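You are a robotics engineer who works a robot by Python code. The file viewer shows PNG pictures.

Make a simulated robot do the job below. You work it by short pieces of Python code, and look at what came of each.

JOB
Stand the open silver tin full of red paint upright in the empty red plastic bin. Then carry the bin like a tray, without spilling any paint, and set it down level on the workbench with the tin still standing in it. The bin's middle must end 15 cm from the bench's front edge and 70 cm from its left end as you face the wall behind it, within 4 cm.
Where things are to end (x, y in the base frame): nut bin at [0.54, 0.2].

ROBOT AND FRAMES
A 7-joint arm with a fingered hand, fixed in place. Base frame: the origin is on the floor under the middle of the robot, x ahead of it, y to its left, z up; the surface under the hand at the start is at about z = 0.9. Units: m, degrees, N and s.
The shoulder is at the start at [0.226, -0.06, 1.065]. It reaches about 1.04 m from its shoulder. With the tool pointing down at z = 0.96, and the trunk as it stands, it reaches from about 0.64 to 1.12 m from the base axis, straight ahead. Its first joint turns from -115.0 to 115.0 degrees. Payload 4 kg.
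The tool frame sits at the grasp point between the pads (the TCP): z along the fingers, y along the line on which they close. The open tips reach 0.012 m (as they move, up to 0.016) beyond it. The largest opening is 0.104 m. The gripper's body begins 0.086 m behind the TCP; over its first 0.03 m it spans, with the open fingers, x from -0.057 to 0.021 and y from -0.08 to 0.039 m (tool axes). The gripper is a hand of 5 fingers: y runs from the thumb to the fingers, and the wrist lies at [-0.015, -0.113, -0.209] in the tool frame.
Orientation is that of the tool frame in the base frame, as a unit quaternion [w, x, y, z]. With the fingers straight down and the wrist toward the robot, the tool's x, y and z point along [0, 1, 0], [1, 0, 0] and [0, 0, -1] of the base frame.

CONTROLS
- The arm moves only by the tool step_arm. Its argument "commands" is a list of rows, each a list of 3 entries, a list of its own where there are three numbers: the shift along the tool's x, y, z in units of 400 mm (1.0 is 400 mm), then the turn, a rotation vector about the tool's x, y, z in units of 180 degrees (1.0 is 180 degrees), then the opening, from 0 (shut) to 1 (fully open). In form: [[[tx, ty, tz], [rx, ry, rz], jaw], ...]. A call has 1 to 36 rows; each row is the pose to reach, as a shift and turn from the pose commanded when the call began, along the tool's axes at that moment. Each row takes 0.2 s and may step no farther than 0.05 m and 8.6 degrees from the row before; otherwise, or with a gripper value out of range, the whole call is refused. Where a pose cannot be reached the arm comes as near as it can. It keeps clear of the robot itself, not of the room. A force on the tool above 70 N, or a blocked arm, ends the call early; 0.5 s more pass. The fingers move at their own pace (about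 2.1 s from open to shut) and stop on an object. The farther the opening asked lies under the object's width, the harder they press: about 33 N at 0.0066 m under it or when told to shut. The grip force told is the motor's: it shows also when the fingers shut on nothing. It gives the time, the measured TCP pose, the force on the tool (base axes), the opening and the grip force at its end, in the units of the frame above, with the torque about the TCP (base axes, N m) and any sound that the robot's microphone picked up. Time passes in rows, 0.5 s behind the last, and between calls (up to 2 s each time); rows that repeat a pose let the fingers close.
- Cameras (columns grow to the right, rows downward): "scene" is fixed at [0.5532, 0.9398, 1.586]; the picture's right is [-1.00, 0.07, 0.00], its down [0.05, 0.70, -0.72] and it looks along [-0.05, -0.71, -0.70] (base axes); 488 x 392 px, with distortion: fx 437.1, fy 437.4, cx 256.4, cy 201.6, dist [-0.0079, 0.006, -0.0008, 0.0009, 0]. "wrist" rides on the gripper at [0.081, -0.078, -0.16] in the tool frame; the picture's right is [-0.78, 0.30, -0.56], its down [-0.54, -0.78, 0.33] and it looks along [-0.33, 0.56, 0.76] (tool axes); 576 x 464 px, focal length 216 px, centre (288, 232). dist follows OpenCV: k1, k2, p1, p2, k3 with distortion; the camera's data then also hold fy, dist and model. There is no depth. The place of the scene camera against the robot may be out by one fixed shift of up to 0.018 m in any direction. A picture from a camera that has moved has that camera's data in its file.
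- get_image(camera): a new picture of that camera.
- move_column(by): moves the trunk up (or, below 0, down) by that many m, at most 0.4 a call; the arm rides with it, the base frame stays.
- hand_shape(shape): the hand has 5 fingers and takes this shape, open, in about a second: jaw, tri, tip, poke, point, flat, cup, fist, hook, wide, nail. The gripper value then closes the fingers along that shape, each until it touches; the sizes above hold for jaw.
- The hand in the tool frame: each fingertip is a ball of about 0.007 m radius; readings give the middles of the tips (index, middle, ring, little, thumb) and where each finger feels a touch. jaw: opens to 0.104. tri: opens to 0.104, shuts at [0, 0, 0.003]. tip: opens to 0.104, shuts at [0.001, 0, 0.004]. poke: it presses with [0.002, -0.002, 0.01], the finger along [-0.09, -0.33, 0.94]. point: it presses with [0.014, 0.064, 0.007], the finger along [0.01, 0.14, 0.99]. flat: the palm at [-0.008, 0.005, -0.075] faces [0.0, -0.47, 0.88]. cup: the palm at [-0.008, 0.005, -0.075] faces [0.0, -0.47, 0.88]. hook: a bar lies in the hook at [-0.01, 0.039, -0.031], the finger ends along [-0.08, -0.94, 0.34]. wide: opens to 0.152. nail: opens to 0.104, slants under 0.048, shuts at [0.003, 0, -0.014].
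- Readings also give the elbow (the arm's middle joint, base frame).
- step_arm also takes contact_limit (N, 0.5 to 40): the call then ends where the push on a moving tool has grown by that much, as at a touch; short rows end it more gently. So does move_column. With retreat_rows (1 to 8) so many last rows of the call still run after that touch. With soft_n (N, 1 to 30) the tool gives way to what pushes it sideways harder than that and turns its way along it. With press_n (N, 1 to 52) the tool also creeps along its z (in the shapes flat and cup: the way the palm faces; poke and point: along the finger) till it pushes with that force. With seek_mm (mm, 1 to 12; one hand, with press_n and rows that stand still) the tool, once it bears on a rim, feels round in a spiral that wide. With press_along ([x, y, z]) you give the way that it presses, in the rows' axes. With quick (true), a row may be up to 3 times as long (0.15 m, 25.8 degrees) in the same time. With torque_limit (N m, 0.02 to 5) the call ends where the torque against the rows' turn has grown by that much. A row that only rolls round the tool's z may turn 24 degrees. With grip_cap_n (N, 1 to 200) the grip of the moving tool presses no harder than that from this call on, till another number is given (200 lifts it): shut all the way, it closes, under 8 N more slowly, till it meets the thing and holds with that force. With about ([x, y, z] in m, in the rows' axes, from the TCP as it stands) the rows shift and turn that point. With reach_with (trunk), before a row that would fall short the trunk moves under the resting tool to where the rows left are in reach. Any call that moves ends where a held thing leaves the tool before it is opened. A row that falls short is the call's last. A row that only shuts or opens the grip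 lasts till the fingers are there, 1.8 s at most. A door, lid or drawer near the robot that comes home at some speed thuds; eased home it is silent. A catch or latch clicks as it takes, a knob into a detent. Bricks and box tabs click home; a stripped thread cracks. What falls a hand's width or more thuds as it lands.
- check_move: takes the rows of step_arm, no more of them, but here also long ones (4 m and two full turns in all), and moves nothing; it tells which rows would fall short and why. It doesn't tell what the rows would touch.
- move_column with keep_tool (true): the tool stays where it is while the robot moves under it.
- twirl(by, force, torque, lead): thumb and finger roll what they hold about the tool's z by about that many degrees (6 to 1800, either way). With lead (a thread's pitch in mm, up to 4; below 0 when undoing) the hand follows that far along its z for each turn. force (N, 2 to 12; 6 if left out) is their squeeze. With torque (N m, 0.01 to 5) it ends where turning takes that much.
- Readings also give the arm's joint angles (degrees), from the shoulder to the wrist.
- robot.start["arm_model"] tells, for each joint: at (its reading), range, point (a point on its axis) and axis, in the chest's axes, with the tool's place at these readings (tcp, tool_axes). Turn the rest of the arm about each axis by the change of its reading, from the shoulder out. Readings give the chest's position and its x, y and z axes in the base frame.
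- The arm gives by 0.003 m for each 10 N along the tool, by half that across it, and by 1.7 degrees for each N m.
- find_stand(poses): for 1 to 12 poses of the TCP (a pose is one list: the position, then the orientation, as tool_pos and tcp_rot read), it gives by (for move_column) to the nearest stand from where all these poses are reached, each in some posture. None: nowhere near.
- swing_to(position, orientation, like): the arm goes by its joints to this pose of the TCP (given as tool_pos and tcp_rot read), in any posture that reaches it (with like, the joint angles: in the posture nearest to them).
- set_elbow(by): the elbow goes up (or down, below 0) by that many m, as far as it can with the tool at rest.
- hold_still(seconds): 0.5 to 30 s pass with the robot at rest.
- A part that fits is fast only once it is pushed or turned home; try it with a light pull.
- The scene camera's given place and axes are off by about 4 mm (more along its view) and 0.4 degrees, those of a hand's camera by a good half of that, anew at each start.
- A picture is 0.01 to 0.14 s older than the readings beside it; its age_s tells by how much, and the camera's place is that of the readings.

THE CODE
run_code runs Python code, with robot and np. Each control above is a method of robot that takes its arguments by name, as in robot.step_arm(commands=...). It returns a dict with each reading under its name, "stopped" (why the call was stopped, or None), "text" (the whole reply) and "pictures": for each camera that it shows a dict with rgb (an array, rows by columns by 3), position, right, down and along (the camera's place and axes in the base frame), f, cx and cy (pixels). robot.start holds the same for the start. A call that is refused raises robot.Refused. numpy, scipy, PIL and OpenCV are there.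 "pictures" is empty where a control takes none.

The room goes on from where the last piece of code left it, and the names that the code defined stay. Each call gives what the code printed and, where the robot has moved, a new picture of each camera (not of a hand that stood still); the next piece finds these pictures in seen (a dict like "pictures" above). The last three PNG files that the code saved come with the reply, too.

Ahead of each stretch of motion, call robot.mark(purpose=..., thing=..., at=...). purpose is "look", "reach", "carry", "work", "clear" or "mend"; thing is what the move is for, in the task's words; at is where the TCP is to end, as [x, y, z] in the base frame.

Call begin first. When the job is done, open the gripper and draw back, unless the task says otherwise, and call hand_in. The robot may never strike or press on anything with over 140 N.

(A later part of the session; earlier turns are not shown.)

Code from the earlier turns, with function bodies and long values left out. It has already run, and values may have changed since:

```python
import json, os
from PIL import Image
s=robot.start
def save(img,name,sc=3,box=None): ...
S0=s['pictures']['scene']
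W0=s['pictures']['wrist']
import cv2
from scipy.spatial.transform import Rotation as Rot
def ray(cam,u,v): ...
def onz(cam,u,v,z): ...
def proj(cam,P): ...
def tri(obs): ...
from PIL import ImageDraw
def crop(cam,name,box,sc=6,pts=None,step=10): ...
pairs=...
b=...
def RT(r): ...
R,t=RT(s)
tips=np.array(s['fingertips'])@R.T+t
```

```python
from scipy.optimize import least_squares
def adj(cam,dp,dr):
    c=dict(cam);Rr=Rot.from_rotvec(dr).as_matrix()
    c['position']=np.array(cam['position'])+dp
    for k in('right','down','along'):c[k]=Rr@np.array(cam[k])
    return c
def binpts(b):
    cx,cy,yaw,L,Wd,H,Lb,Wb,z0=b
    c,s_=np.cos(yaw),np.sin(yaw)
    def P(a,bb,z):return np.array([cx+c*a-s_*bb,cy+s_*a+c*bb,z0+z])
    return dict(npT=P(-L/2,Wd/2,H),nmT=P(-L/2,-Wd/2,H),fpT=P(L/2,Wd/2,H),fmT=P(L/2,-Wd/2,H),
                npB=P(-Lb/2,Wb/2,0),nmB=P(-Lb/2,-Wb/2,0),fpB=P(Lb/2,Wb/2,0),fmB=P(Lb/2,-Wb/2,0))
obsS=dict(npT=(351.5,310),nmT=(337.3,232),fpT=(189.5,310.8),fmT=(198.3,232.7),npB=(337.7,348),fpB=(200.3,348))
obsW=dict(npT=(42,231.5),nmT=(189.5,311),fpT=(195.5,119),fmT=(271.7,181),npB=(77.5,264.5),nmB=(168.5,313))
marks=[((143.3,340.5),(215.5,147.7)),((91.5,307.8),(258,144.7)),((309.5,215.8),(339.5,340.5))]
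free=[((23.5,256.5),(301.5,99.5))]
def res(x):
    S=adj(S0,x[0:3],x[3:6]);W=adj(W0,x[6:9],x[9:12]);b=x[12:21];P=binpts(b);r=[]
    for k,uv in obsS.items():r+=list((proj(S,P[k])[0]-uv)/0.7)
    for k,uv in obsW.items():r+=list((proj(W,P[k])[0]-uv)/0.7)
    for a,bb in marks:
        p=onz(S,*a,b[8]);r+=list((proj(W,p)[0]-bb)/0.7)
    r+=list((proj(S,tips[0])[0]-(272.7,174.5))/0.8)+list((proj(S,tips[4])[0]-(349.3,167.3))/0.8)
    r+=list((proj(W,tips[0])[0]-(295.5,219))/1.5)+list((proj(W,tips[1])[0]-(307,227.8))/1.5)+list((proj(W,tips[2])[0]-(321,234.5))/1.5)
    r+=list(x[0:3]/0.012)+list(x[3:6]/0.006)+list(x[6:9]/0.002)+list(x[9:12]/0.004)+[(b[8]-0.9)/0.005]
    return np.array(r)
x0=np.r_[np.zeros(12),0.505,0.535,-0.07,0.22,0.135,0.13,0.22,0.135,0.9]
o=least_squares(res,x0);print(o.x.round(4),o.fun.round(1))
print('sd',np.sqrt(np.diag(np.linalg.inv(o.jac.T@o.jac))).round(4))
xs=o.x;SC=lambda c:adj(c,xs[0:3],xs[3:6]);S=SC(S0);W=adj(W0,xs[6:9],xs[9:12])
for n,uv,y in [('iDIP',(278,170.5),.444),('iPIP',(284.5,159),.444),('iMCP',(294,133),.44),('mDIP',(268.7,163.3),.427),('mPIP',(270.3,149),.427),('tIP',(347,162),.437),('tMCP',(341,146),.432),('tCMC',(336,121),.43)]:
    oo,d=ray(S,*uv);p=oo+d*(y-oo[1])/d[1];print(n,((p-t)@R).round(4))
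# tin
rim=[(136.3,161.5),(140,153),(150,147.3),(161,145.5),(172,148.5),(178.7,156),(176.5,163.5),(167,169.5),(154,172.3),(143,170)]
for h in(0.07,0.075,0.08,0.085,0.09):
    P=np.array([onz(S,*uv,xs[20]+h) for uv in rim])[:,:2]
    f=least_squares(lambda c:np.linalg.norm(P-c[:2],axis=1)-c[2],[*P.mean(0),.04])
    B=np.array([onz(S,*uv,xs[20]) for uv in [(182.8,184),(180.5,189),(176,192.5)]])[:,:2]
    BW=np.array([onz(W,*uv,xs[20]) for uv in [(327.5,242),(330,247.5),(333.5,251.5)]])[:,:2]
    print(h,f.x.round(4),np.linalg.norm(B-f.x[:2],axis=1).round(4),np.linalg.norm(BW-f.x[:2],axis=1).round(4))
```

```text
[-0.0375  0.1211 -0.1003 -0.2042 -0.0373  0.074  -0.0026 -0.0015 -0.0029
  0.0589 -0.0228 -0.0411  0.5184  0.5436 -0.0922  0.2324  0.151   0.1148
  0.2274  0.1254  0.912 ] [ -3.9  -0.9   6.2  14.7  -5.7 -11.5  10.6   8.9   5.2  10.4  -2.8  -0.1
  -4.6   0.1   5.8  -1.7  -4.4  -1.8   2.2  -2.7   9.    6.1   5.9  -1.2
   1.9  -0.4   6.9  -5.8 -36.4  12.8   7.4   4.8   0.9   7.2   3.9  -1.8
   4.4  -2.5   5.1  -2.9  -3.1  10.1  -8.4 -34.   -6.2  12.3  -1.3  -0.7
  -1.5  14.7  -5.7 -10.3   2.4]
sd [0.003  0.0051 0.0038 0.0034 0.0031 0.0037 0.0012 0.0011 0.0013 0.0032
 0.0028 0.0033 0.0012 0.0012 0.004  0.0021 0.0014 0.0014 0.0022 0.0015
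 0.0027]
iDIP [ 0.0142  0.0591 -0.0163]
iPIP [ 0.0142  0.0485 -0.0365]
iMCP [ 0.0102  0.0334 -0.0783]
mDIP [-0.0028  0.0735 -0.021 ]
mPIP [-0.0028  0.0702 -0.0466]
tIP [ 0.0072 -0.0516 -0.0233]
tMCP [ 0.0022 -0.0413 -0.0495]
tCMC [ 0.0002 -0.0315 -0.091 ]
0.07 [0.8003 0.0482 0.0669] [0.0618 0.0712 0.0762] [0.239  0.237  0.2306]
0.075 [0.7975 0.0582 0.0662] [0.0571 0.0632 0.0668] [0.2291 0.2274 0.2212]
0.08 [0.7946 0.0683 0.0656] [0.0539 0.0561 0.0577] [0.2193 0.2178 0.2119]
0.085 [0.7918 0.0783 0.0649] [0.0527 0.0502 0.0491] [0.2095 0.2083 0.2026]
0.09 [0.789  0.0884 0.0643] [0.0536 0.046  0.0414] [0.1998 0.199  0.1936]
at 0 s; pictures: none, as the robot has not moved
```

```python
marks=marks[:2]
o=least_squares(res,x0);print(o.x.round(4),o.fun.round(1))
print('sd',np.sqrt(np.diag(np.linalg.inv(o.jac.T@o.jac))).round(4))
xs=o.x;S=SC(S0);W=adj(W0,xs[6:9],xs[9:12])
for n,uv,y in [('iDIP',(278,170.5),.444),('iPIP',(284.5,159),.444),('iMCP',(294,133),.44),('mDIP',(268.7,163.3),.427),('mPIP',(270.3,149),.427),('tIP',(347,162),.437),('tMCP',(341,146),.432),('tCMC',(336,121),.43)]:
    oo,d=ray(S,*uv);p=oo+d*(y-oo[1])/d[1];print(n,((p-t)@R).round(4))
for h in(0.06,0.065,0.07,0.075,0.08,0.085,0.09):
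    P=np.array([onz(S,*uv,xs[20]+h) for uv in rim])[:,:2]
    f=least_squares(lambda c:np.linalg.norm(P-c[:2],axis=1)-c[2],[*P.mean(0),.04])
    B=np.array([onz(S,*uv,xs[20]) for uv in [(182.8,184),(180.5,189),(176,192.5)]])[:,:2]
    BW=np.array([onz(W,*uv,xs[20]) for uv in [(327.5,242),(330,247.5),(333.5,251.5)]])[:,:2]
    print(h,f.x.round(4),np.linalg.norm(B-f.x[:2],axis=1).round(4),np.linalg.norm(BW-f.x[:2],axis=1).round(4))
z0=xs[20]
print('bench edge W',[onz(W,u,v,z0).round(3) for u,v in [(30,263),(180,324.5),(300,373),(415,423)]])
print('bench edge S',[onz(S,u,v,z0).round(3) for u,v in [(275,33),(290,100),(321,230),(345,330),(359,390)]])
print('bench left W',[onz(W,u,v,z0).round(3) for u,v in [(5,35),(62,21)]])
for n,uv,z in [('brush',(199,141),.91),('brush',(271,138),.91),('yel near+y B',(177,290),.9),('yel near+y T',(170.5,246),1.025),('yel near-y T',(174,187.5),1.025),('bottle',(96,150),.9),('sponge',(147,125),.9)]:
    print(n,onz(S,*uv,z).round(3))
```

```text
[ 5.200e-03 -3.400e-03 -1.780e-02  5.500e-03 -3.400e-03  2.700e-03
  5.000e-04 -3.000e-04  1.100e-03 -5.000e-04 -1.300e-03 -7.000e-04
  5.119e-01  5.339e-01 -6.680e-02  2.285e-01  1.456e-01  1.245e-01
  2.249e-01  1.329e-01  9.015e-01] [-0.3 -0.4  0.   0.3  0.1 -0.4  0.7  0.4  0.6 -0.7 -1.   0.3 -0.5  0.4
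 -0.3 -0.4  0.4 -1.   0.1  1.7 -0.1  0.3  0.9 -1.4  0.2  0.8 -0.3  0.
  0.9  0.1 -0.7  0.2  0.1 -0.1  0.3 -0.3  0.4 -0.1  0.4 -0.3 -1.5  0.9
 -0.6  0.5  0.2 -0.1  0.5 -0.1 -0.3 -0.2  0.3]
sd [0.0035 0.0048 0.0042 0.005  0.0041 0.004  0.0012 0.0011 0.0013 0.0032
 0.0028 0.0034 0.0012 0.0012 0.004  0.0021 0.0014 0.0017 0.0022 0.0016
 0.003 ]
iDIP [ 0.0142  0.0525 -0.0121]
iPIP [ 0.0142  0.0436 -0.0334]
iMCP [ 0.0102  0.0316 -0.0758]
mDIP [-0.0028  0.0648 -0.0126]
mPIP [-0.0028  0.0629 -0.0397]
tIP [ 0.0072 -0.0524 -0.0161]
tMCP [ 0.0022 -0.0408 -0.043 ]
tCMC [ 0.0002 -0.0283 -0.0859]
0.06 [0.7242 0.171  0.0463] [0.0536 0.0584 0.0598] [0.0585 0.0563 0.0519]
0.065 [0.7228 0.1773 0.0459] [0.0501 0.0535 0.054 ] [0.0525 0.0513 0.0482]
0.07 [0.7214 0.1836 0.0455] [0.0473 0.0489 0.0483] [0.0467 0.0466 0.0452]
0.075 [0.7201 0.1899 0.0452] [0.0452 0.0448 0.0429] [0.0411 0.0424 0.0429]
0.08 [0.7187 0.1962 0.0448] [0.044  0.0413 0.0378] [0.0357 0.0389 0.0415]
0.085 [0.7173 0.2025 0.0444] [0.0437 0.0385 0.0331] [0.0307 0.0362 0.041 ]
0.09 [0.716  0.2088 0.044 ] [0.0444 0.0367 0.0292] [0.0264 0.0345 0.0416]
bench edge W [array([0.385, 0.646, 0.902]), array([0.386, 0.452, 0.902]), array([0.387, 0.211, 0.902]), array([ 0.383, -0.167,  0.902])]
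bench edge S [array([ 0.385, -0.589,  0.902]), array([ 0.388, -0.142,  0.902]), array([0.387, 0.353, 0.902]), array([0.386, 0.578, 0.902]), array([0.387, 0.678, 0.902])]
bench left W [array([0.649, 0.893, 0.902]), array([0.746, 0.891, 0.902])]
brush [0.641 0.044 0.91 ]
brush [0.46  0.045 0.91 ]
yel near+y B [0.672 0.476 0.9  ]
yel near+y T [0.666 0.477 1.025]
yel near-y T [0.669 0.338 1.025]
bottle [0.897 0.048 0.9  ]
sponge [ 0.782 -0.051  0.9  ]
at 0 s; pictures: none, as the robot has not moved
```

```python
from scipy.ndimage import map_coordinates
def redness(cam):
    im=np.asarray(cam['rgb']).astype(float)
    return im
def edgepts(cam,p0,p1,n=14,half=3.0,ch=1,mode='step'):
    # subpixel edge points (continuous coords, pixel centre at i+.5) along p0-p1 using channel ch
    im=np.asarray(cam['rgb']).astype(float)[:,:,ch]
    p0=np.array(p0,float);p1=np.array(p1,float);d=(p1-p0)/np.linalg.norm(p1-p0);nn=np.array([-d[1],d[0]])
    ss=np.arange(-half,half+.01,.1);out=[]
    for a in np.linspace(0,1,n):
        c=p0+a*(p1-p0);pr=0
        for k in(-1,0,1):
            q=c+k*d+ss[:,None]*nn;pr=pr+map_coordinates(im,[q[:,1]-.5,q[:,0]-.5],order=3,mode='nearest')
        if mode=='step': g=np.abs(np.gradient(pr))
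        elif mode=='peak': g=pr
        out.append(c+ss[np.argmax(g)]*nn)
    return np.array(out)
ES=dict(mT=edgepts(S0,(205,232.6),(318,232.2)),pTc=edgepts(S0,(200,310),(340,309.5),mode='peak'),
        pB=edgepts(S0,(225,348),(325,348),ch=1),nT=edgepts(S0,(340,245),(350,300),ch=1,half=2),
        fpV=edgepts(S0,(191.5,315),(199.5,344)),npV=edgepts(S0,(343.5,330),(338.5,345),n=5))
EW=dict(pT=edgepts(W0,(145,154.5),(190,123)),pT2=edgepts(W0,(55,222),(115,177),ch=0),mT=edgepts(W0,(193,304),(258,207)),
        nB=edgepts(W0,(85,269),(160,309)),npV=edgepts(W0,(50,240),(74,261.5),n=6))
crop(S0,'a.png',(180,220,370,360),8,np.vstack(list(ES.values())))
crop(W0,'b.png',(30,105,290,325),6,np.vstack(list(EW.values())))
for z in(1.02,1.025,1.03):
    c,s_=np.cos(-.0668),np.sin(-.0668);ax=np.array([-s_,c,0]);al=np.array([c,s_,0]);C=np.array([.5119,.5339,0])
    g=lambda cam,E,z,a=ax:np.array([(onz(cam,*uv,z)-C)@a for uv in E])
    print(z,'S -y outer',g(S,ES['mT'],z).mean().round(4),'S +y mid',g(S,ES['pTc'],z).mean().round(4),'W +y',g(W,EW['pT'],z).mean().round(4),g(W,EW['pT2'],z).mean().round(4),'W -y',g(W,EW['mT'],z).mean().round(4), g(W,EW['mT'],z)[[0,-1]].round(4))
print('S +y bottom',g(S,ES['pB'],.9015).round(4))
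```

```text
1.02 S -y outer -0.0786 S +y mid 0.0679 W +y 0.0743 0.0758 W -y -0.0748 [-0.0741 -0.0755]
1.025 S -y outer -0.0742 S +y mid 0.071 W +y 0.0723 0.0737 W -y -0.074 [-0.0734 -0.0747]
1.03 S -y outer -0.0698 S +y mid 0.0741 W +y 0.0703 0.0717 W -y -0.0733 [-0.0727 -0.0739]
S +y bottom [0.0665 0.0666 0.0666 0.0667 0.0673 0.0668 0.0667 0.0668 0.067  0.0683
 0.067  0.0671 0.0671 0.0672]
at 0 s; pictures: a.png, b.png
```

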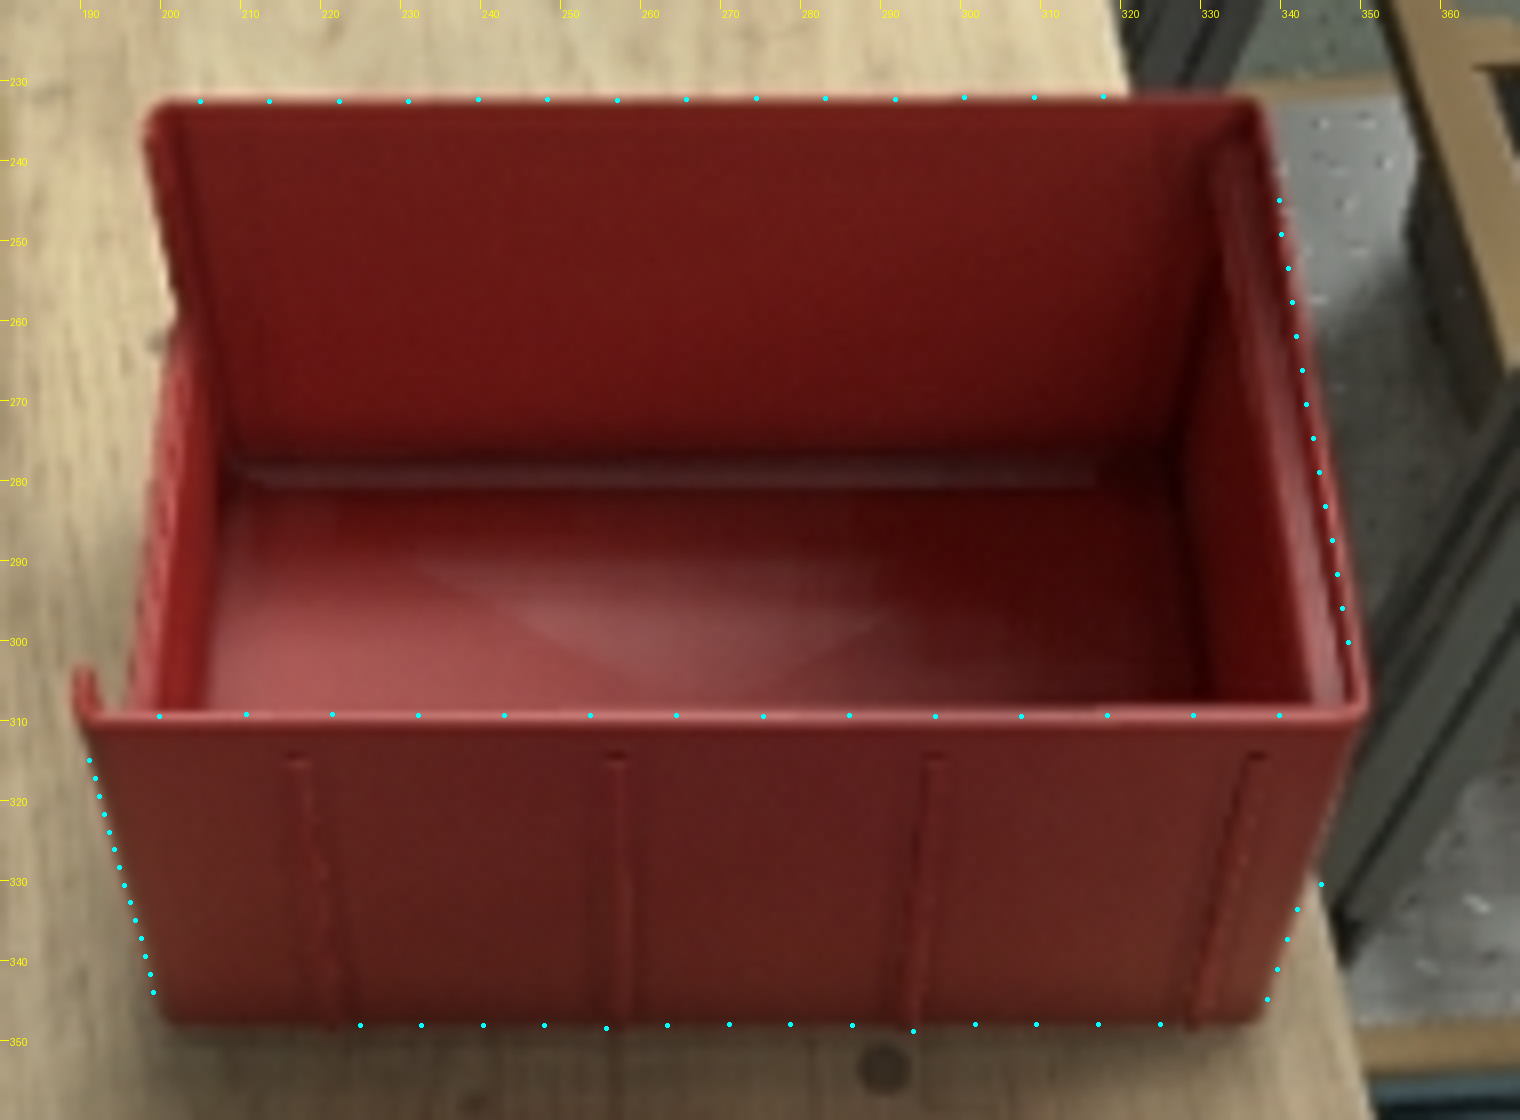

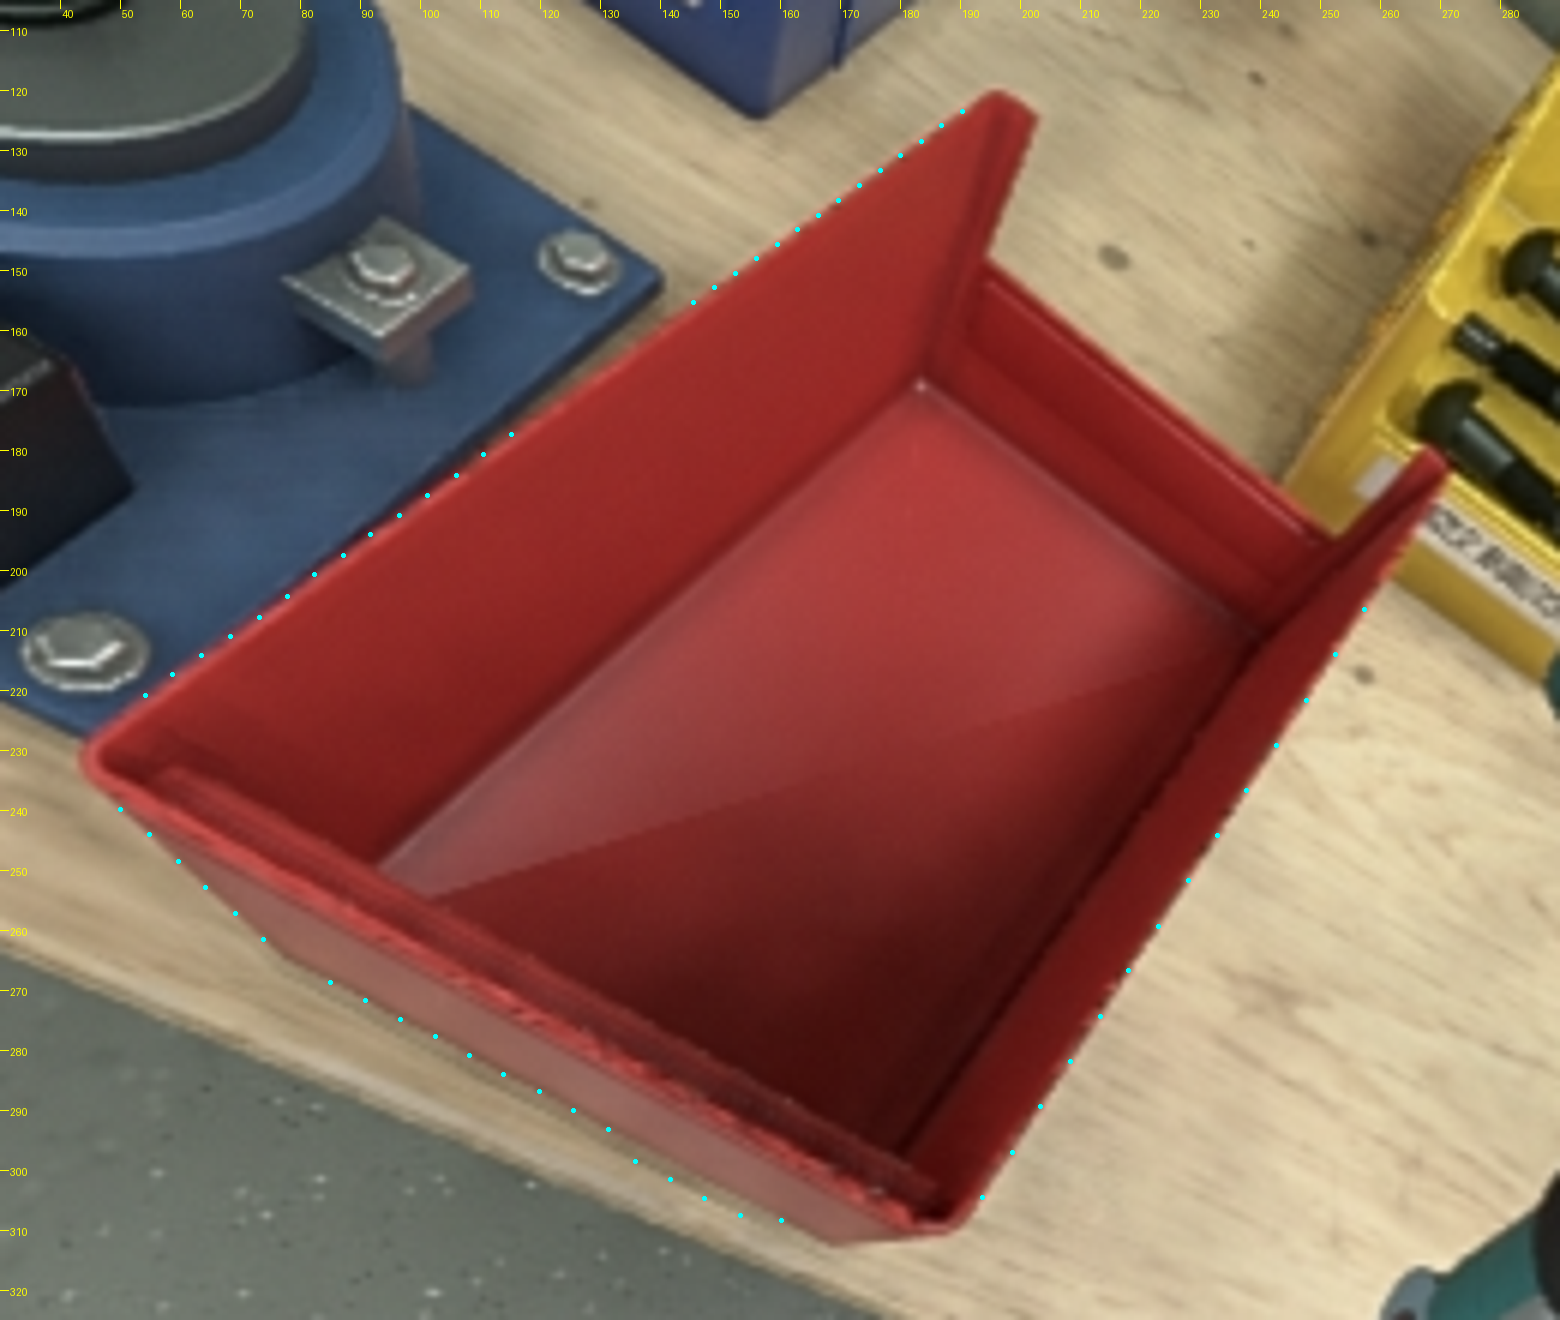

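```python
def Ryaw(deg,tilt=0.0):
    # tool z down, tool y at 'deg' from base +x ; tilt about tool x
    R0=np.array([[0,1,0],[1,0,0],[0,0,-1.]])
    return Rot.from_euler('z',deg,degrees=True).as_matrix()@R0@Rot.from_euler('x',tilt,degrees=True).as_matrix()
def quat(R):
    q=Rot.from_matrix(R).as_quat();return [q[3],q[0],q[1],q[2]]
cmd={'p':np.array([0.44,0.43,1.1326]),'R':Ryaw(0),'g':1.0}
cmd['p']=np.array(s['tool_pos'])
def rows(poses,base=None):
    b=base or cmd;out=[]
    for p,R_,g in poses:
        out.append([list(map(float,b['R'].T@(np.array(p)-b['p'])/0.4)),list(map(float,Rot.from_matrix(b['R'].T@R_).as_rotvec()/np.pi)),float(g)])
    return out
def show(r):
    print(r['text'] if r.get('stopped') is None else 'STOPPED '+str(r['stopped'])+'\n'+r['text'])
log=[]
def go(poses,**kw):
    r=robot.step_arm(commands=rows(poses),**kw)
    if r['stopped'] is None:
        cmd['p']=np.array(poses[-1][0],float);cmd['R']=poses[-1][1];cmd['g']=poses[-1][2]
    else:
        cmd['R'],cmd['p']=RT(r);cmd['g']=poses[-1][2]
    log.append(r);show(r);return r
def mj(u):return u**3*(10-15*u+6*u*u)
def slerp(R0,R1,a):return R0@Rot.from_rotvec(Rot.from_matrix(R0.T@R1).as_rotvec()*a).as_matrix()
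def bez(P,a):
    P=[np.array(p,float) for p in P]
    while len(P)>1:P=[P[i]*(1-a)+P[i+1]*a for i in range(len(P)-1)]
    return P[0]
def path(ctrl,R1,g1,n,ease=mj):
    out=[]
    for i in range(1,n+1):
        a=ease(i/n);out.append((bez([cmd['p']]+list(ctrl),a),slerp(cmd['R'],R1,a),cmd['g']+(g1-cmd['g'])*a))
    return out
seq=[([.721,.19,1.05],Ryaw(0),1),([.721,.19,.955],Ryaw(0),1),([.721,.19,1.11],Ryaw(0),1),([.505,.545,1.11],Ryaw(-3.8),1),([.505,.545,.96],Ryaw(-3.8),1),([.505,.545,1.09],Ryaw(-3.8),1),
([.505,.606,1.07],Ryaw(86),1),([.505,.606,.985],Ryaw(86),1),([.505,.606,1.02],Ryaw(86),1),([.51,.4,1.02],Ryaw(88),1),([.53,.273,1.02],Ryaw(90),1),([.53,.273,.985],Ryaw(90),1),([.53,.273,1.12],Ryaw(90),1)]
r=robot.check_move(commands=rows(seq));print(r['text'])
print(robot.find_stand(poses=[list(p)+quat(R_) for p,R_,g in seq[:12]])['text'])
```

```text
every row is in reach
fingertips at the last pose, as now bent (base frame): [[0.523, 0.33, 1.117], [0.54, 0.331, 1.116], [0.557, 0.331, 1.12], [0.572, 0.329, 1.139], [0.529, 0.213, 1.118]]
by: 0.1
at 0 s; pictures: scene, wrist
```

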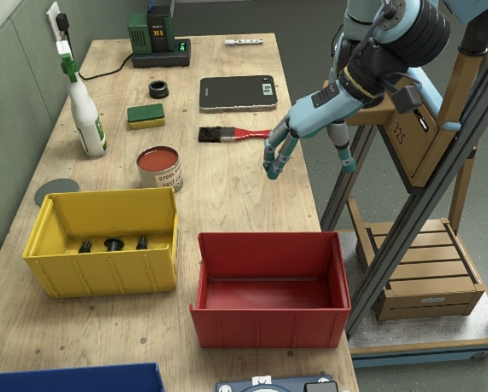

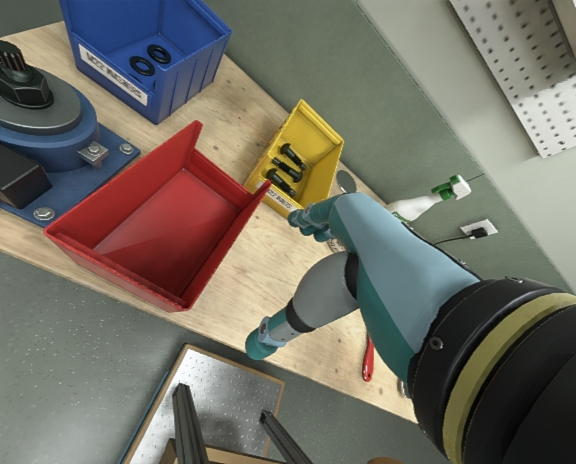

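```python
for p,R_,g in seq:
    print(p,robot.find_stand(poses=[list(p)+quat(R_)])['text'])
am=s['arm_model'];at=np.array(am['at']);PT=np.array(am['point']);AX=np.array(am['axis']);RG=np.array(am['range'])
def fk(q,chest=np.array([.2266,0,1.0635])):
    Rr=np.eye(3);tt=np.zeros(3);pts=[]
    for i in range(7):
        pts.append(Rr@PT[i]+tt+chest)
        Ri=Rot.from_rotvec(AX[i]/np.linalg.norm(AX[i])*np.radians(q[i]-at[i])).as_matrix()
        tt=tt+Rr@(PT[i]-Ri@PT[i]);Rr=Rr@Ri
    return Rr@np.array(am['tcp'])+tt+chest,Rr@np.array(am['tool_axes']).T,np.array(pts)
def ik(p,R_,q0,dz=0):
    ch=np.array([.2266,0,1.0635+dz])
    def f(q):
        a,b,_=fk(q,ch);return np.r_[(a-p)*1000,Rot.from_matrix(b.T@R_).as_rotvec()*300,(q-q0)*0.01]
    o=least_squares(f,np.clip(q0,RG[:,0]+.1,RG[:,1]-.1),bounds=(RG[:,0],RG[:,1]));return o.x,np.linalg.norm(o.fun[:6])
for dz in(0,0.1):
    q=at.copy();pp=cmd['p'];Rp=cmd['R']
    for p,R_,g in seq:
        for a in np.linspace(.25,1,4):
            q,e=ik(pp+(np.array(p)-pp)*a,slerp(Rp,R_,a),q,dz)
        pp=np.array(p);Rp=R_
        print(dz,p,q.round(0),round(e,2))
```

```text
[0.721, 0.19, 1.05] by: 0.0
[0.721, 0.19, 0.955] by: 0.0
[0.721, 0.19, 1.11] by: 0.0
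[0.505, 0.545, 1.11] by: 0.1
[0.505, 0.545, 0.96] by: 0.0
[0.505, 0.545, 1.09] by: 0.1
[0.505, 0.606, 1.07] by: 0.1
[0.505, 0.606, 0.985] by: 0.0
[0.505, 0.606, 1.02] by: 0.0
[0.51, 0.4, 1.02] by: 0.0
[0.53, 0.273, 1.02] by: 0.0
[0.53, 0.273, 0.985] by: 0.0
[0.53, 0.273, 1.12] by: 0.0
0 [0.721, 0.19, 1.05] [-36.  13.  -5. 117. -45.  24.  69.] 0.0
0 [0.721, 0.19, 0.955] [-50.  23. -21. 122. -68.  11.  96.] 0.0
0 [0.721, 0.19, 1.11] [-35.   9.  -4. 112. -35.  32.  57.] 0.0
0 [0.505, 0.545, 1.11] [-71.  31.   6.  79. -43.  69.  95.] 0.0
0 [0.505, 0.545, 0.96] [-73.  39.   3.  89. -48.  55. 108.] 0.0
0 [0.505, 0.545, 1.09] [-71.  32.   5.  80. -43.  67.  97.] 0.0
0 [0.505, 0.606, 1.07] [-31.  43.  53.  82. -35.  36.   1.] 0.0
0 [0.505, 0.606, 0.985] [-34.  46.  46.  87. -39.  26.   5.] 0.0
0 [0.505, 0.606, 1.02] [-33.  44.  49.  85. -38.  30.   3.] 0.0
0 [0.51, 0.4, 1.02] [  4.  33.  69. 118. -32.  19.  -7.] 0.0
0 [0.53, 0.273, 1.02] [ 33.  38.  88. 129. -32.  23. -19.] 0.0
0 [0.53, 0.273, 0.985] [ 29.  38.  81. 131. -35.  18. -19.] 0.0
0 [0.53, 0.273, 1.12] [ 41.  38. 103. 120. -26.  38. -20.] 0.0
0.1 [0.721, 0.19, 1.05] [-41.  23. -11. 122. -77.  15. 104.] 0.0
0.1 [0.721, 0.19, 0.955] [ -32.   33.   -1.  124. -118.   21.  146.] 0.0
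0.1 [0.721, 0.19, 1.11] [-25.  16.   8. 119. -62.  24.  86.] 0.0
0.1 [0.505, 0.545, 1.11] [-62.  37.  19.  86. -55.  64. 108.] 0.0
0.1 [0.505, 0.545, 0.96] [-65.  48.  14.  91. -63.  54. 123.] 0.0
0.1 [0.505, 0.545, 1.09] [-63.  38.  18.  87. -56.  63. 110.] 0.0
0.1 [0.505, 0.606, 1.07] [-28.  53.  58.  88. -59.  30.  18.] 0.0
0.1 [0.505, 0.606, 0.985] [-32.  56.  49.  90. -66.  21.  25.] 0.0
0.1 [0.505, 0.606, 1.02] [-30.  55.  53.  90. -63.  25.  22.] 0.0
0.1 [0.51, 0.4, 1.02] [ -7.  38.  54. 122. -67.   7.  23.] 0.0
0.1 [0.53, 0.273, 1.02] [ 22.  44.  71. 133. -66.  12.   7.] 0.0
0.1 [0.53, 0.273, 0.985] [ 12.  39.  56. 134. -69.   1.  11.] 0.0
0.1 [0.53, 0.273, 1.12] [ 33.  47.  93. 129. -51.  30.  -3.] 0.0
at 0 s; pictures: scene, wrist
```

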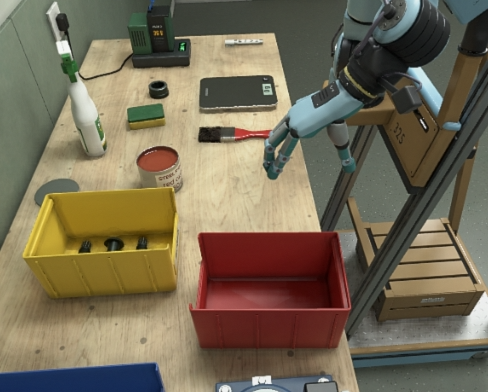

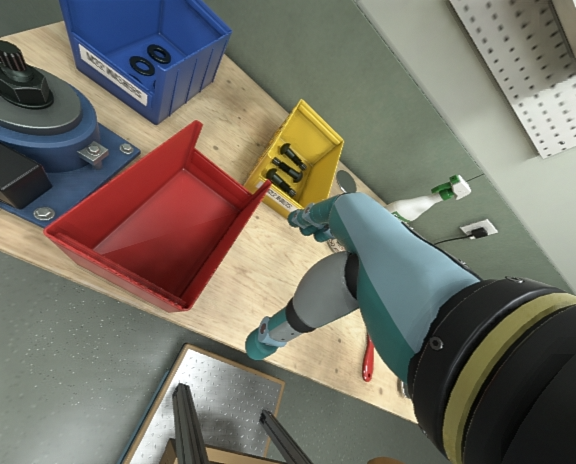

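```python
robot.mark(purpose='reach',thing='silver tin of red paint',at=[0.721,0.19,0.95])
r=robot.hand_shape(shape='wide');show(r);log.append(r)
S1=SC(robot.get_image(camera='scene')['pictures']['scene'])
R,t=RT(r);tp=np.array(r['fingertips'])@R.T+t
crop(S1,'a.png',(230,80,390,200),9,proj(S1,tp))
```

```text
time_s: 0.9
tool_pos: [0.4397, 0.4294, 1.1328]
tcp_rot: [0.0, 0.707, 0.707, -0.001]
force: [-0.2, 0.0, 0.5]
ft_torque: [-0.03, 0.01, -0.01]
finger_gap: 0.1493
finger_force: 0.1
shape: wide
fingertips: [[0.0064, 0.0825, -0.0144], [-0.0108, 0.0819, -0.0118], [-0.0275, 0.083, -0.0157], [-0.0453, 0.0742, -0.0336], [-0.0011, -0.083, -0.0141]]
joint angles: [-68.3, 12.4, 11.6, 103.8, -44.0, 64.2, 99.5]
elbow: [0.2652, 0.063, 1.469]
trunk travel left (down, up): [-0.6, 0.31]
chest position: [0.2266, 0.0, 1.0635]
chest axes: [[1.0, 0.0, -0.0007], [0.0, 1.0, -0.0005], [0.0007, 0.0005, 1.0]]
at 1 s; pictures: scene, wrist, a.png
```

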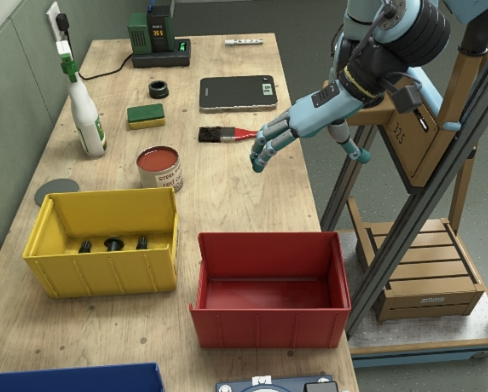

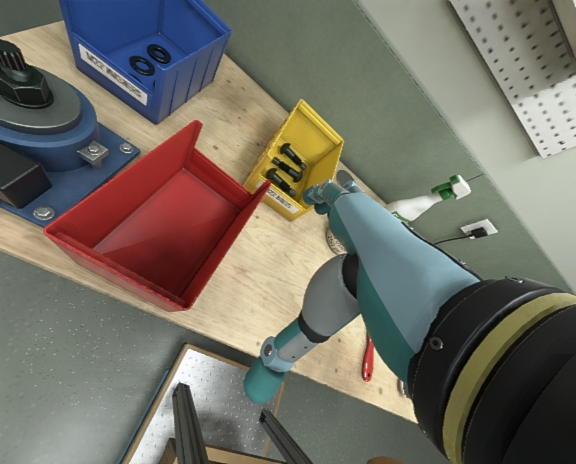

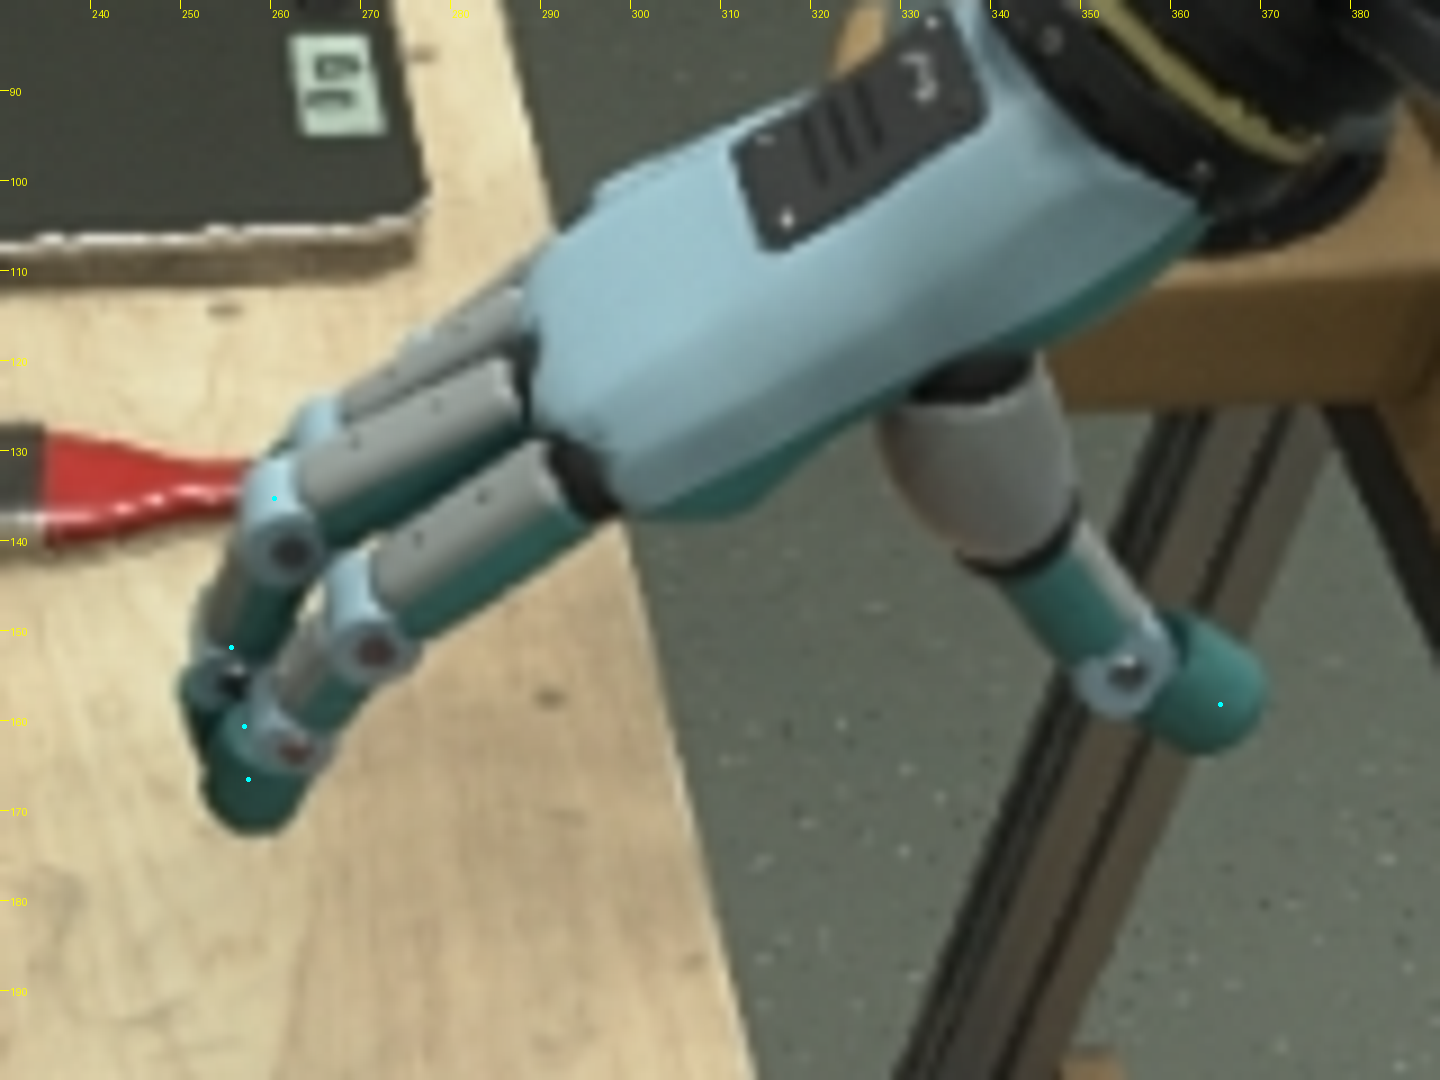

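```python
P=path([[0.70,0.205,1.14],[0.721,0.191,1.03]],Ryaw(0),0.77,16)
r=go(P)
def pics():
    a=robot.get_image(camera='scene')['pictures']['scene'];b=robot.get_image(camera='wrist')['pictures']['wrist']
    return a,b
Rw0=np.array([W0['right'],W0['down'],W0['along']]).T
def WC(c):
    Rw=np.array([c['right'],c['down'],c['along']]).T;M=Rw@Rw0.T
    return adj(c,M@xs[6:9],M@xs[9:12])
def circ(c,rad,z,n=36):
    a=np.linspace(0,2*np.pi,n,endpoint=False);return np.c_[c[0]+rad*np.cos(a),c[1]+rad*np.sin(a),np.full(n,z)]
a,b=pics();S2r,W2r=a,b;S2=SC(a);W2=WC(b)
R,t=RT(r);tp=np.array(r['fingertips'])@R.T+t
tinP=np.vstack([circ([.721,.187],.045,.9745),circ([.721,.187],.045,.9015)])
crop(S2,'a.png',(100,70,240,210),9,proj(S2,np.vstack([tp,tinP])))
crop(W2,'b.png',(190,180,370,380),6,proj(W2,np.vstack([tp,tinP])))
```

```text
Traceback (most recent call last):
  File "code10", line 3, in <module>
    r=go(P)
  File "code7", line 19, in go
    r=robot.step_arm(commands=rows(poses),**kw)
Refused: row 6 steps farther than a row can; nothing moved
at 1 s; pictures: scene, wrist
```

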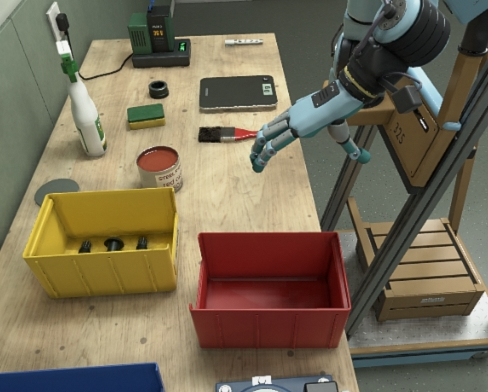

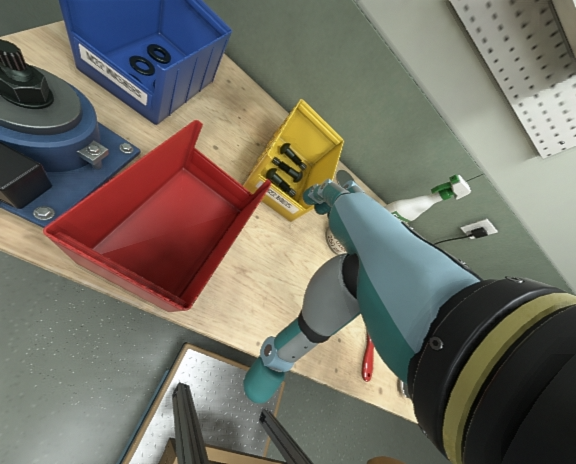

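```python
def path(ctrl,R1,g1,n,ease=mj):
    C=[cmd['p']]+list(ctrl);aa=np.linspace(0,1,400);Q=np.array([bez(C,a) for a in aa])
    L=np.r_[0,np.cumsum(np.linalg.norm(np.diff(Q,axis=0),axis=1))];out=[]
    for i in range(1,n+1):
        e=ease(i/n);a=np.interp(e*L[-1],L,aa) if L[-1]>1e-6 else e
        out.append((bez(C,a),slerp(cmd['R'],R1,e),cmd['g']+(g1-cmd['g'])*e))
    return out
def pics():
    a=robot.get_image(camera='scene')['pictures']['scene'];b=robot.get_image(camera='wrist')['pictures']['wrist']
    return a,b
Rw0=np.array([W0['right'],W0['down'],W0['along']]).T
def WC(c):
    Rw=np.array([c['right'],c['down'],c['along']]).T;M=Rw@Rw0.T
    return adj(c,M@xs[6:9],M@xs[9:12])
def circ(c,rad,z,n=36):
    a=np.linspace(0,2*np.pi,n,endpoint=False);return np.c_[c[0]+rad*np.cos(a),c[1]+rad*np.sin(a),np.full(n,z)]
P=path([[0.70,0.205,1.14],[0.721,0.191,1.03]],Ryaw(0),0.77,18)
r=go(P)
a,b=pics();S2r,W2r=a,b;S2=SC(a);W2=WC(b)
R,t=RT(r);tp=np.array(r['fingertips'])@R.T+t
tinP=np.vstack([circ([.721,.187],.045,.9745),circ([.721,.187],.045,.9015)])
crop(S2,'a.png',(100,70,240,210),9,proj(S2,np.vstack([tp,tinP])))
crop(W2,'b.png',(190,180,370,380),6,proj(W2,np.vstack([tp,tinP])))
```

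```text
time_s: 5.5
tool_pos: [0.7195, 0.1922, 1.0298]
tcp_rot: [0.0, 0.707, 0.707, -0.001]
force: [0.0, 0.0, -0.3]
ft_torque: [-0.04, 0.0, 0.01]
finger_gap: 0.1172
finger_force: 0.1
shape: wide
fingertips: [[0.0062, 0.0653, -0.0015], [-0.0109, 0.0663, 0.0003], [-0.0264, 0.0672, -0.0037], [-0.0425, 0.0636, -0.0241], [-0.0004, -0.0654, -0.0016]]
joint angles: [-39.5, 14.4, -8.7, 118.4, -48.6, 22.0, 73.4]
elbow: [0.3403, 0.031, 1.4647]
joints allow a turn about the tool's z of: [180.0, -240.0]
trunk travel left (down, up): [-0.6, 0.31]
chest position: [0.2268, -0.0003, 1.0634]
chest axes: [[1.0, 0.0, -0.0008], [0.0, 1.0, -0.0002], [0.0008, 0.0002, 1.0]]
at 6 s; pictures: scene, wrist, a.png, b.png
```

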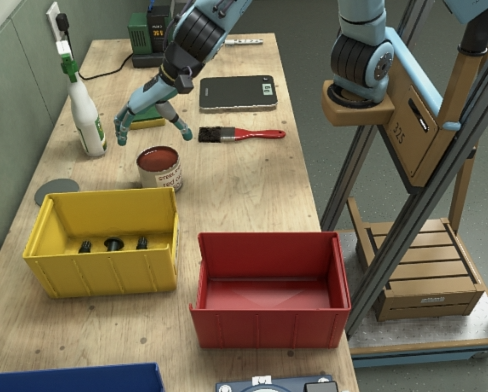

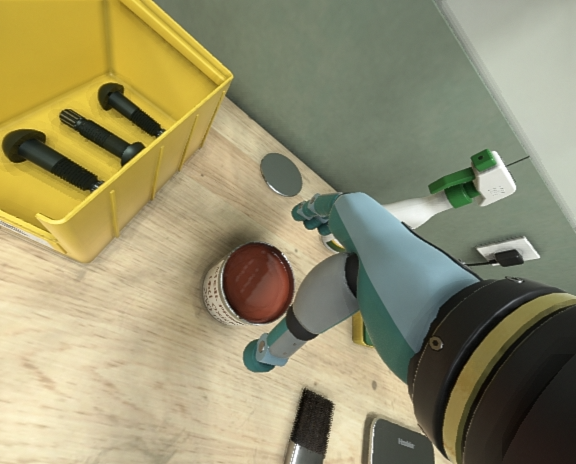

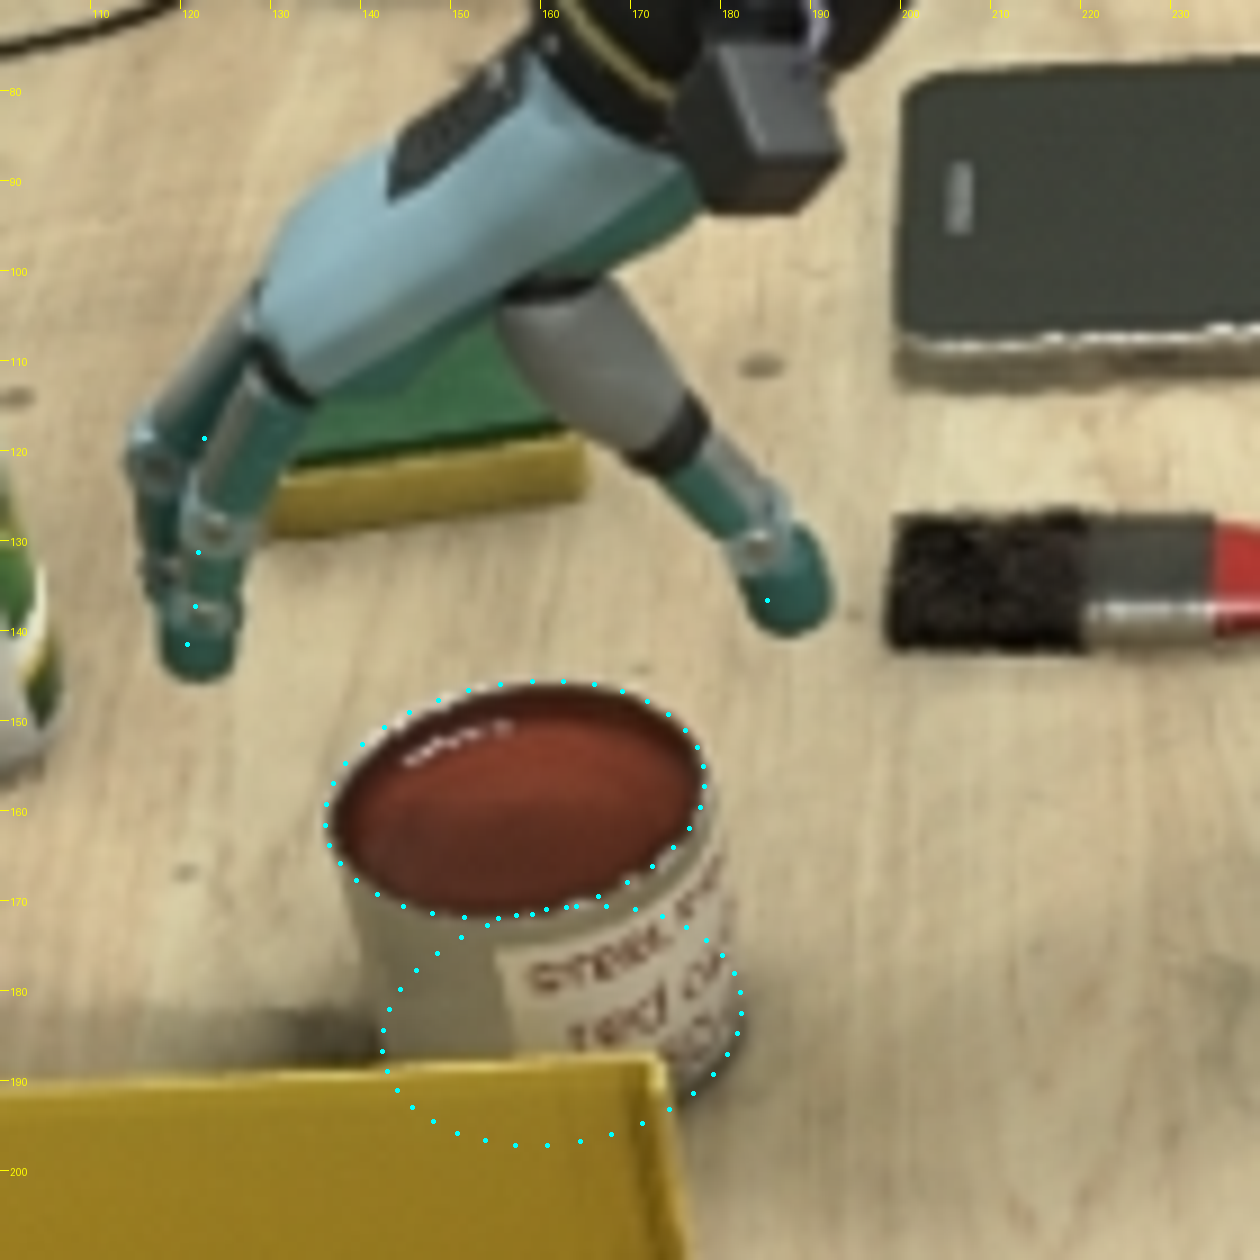

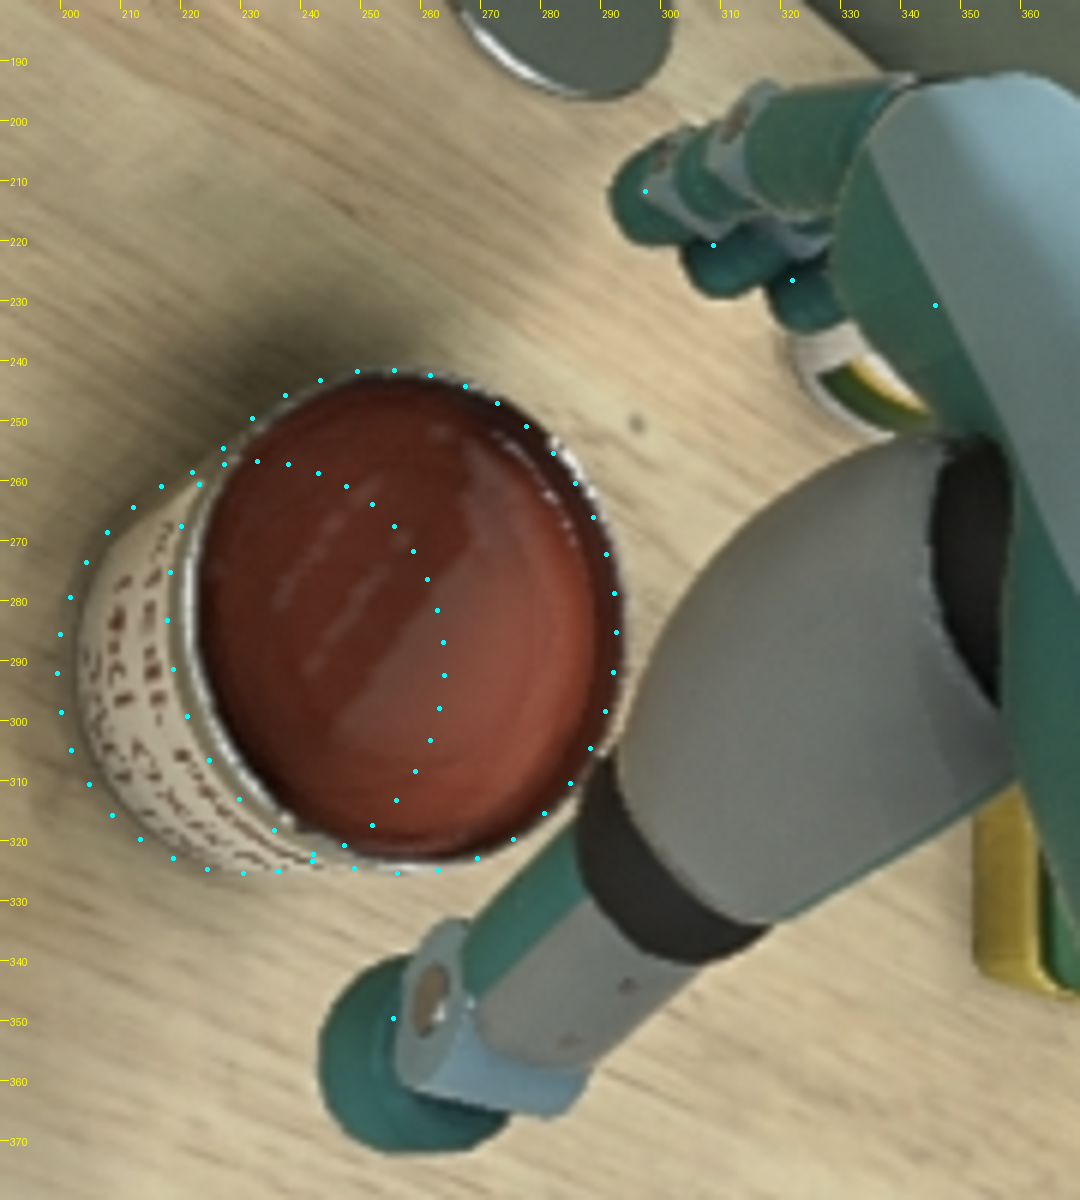

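```python
# joint fit: rim centre line in wrist and scene, with a free small scene shift tied to the fingertips
rimW=[(221.2,281),(222,268),(228.5,256),(240,246),(255,241.8),(270,245.7),(283,254.5),(289,263),(294,283),(291,304),(282,316),(270,322.7),(257,324),(247,322.3),(237.5,316.3),(229,307),(223.3,294)]
botW=[(201.3,290),(203,303),(210,315),(203,279)]
rimS=[(136.4,161.5),(140,153.3),(144.5,150.2),(150,147.3),(161,145.4),(172,148.3),(178.9,156),(175.5,164),(172.5,166.5),(167,169.3),(154,172.4),(143,170)]
def f(c):
    r_=[]
    r_+=[(np.linalg.norm(onz(W2,*uv,c[2])[:2]-c[:2])-c[3])/.0006 for uv in rimW]
    r_+=[(np.linalg.norm(onz(W2,*uv,z0)[:2]-c[:2])-c[3]-.0005)/.002 for uv in botW]
    Sx=adj(S2,c[4:7],np.zeros(3))
    r_+=[(np.linalg.norm(onz(Sx,*uv,c[2])[:2]-c[:2])-c[3])/.001 for uv in rimS]
    r_+=list((proj(Sx,tp[0])[0]-(121.8,141.3))/.7)+list(c[4:7]/.003)
    return r_
o=least_squares(f,[.721,.187,.9745,.045,0,0,0]);print(o.x.round(4),np.round(o.fun,1));tin=o.x
```

```text
[ 7.233e-01  1.840e-01  9.724e-01  4.520e-02  2.200e-03 -6.000e-04
 -0.000e+00] [-0.4  1.6  0.6  0.1  0.  -1.8  0.1  0.3 -0.8  1.6  0.8 -0.2 -0.9 -0.
 -0.6 -0.6 -1.   0.6  0.6  0.5  0.8 -0.1  0.1 -0.8  0.5  1.  -0.9  0.8
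  0.3 -0.  -0.7  0.9  0.3  0.1  0.7  0.7 -0.2 -0. ]
at 6 s; pictures: none, as the robot has not moved
```

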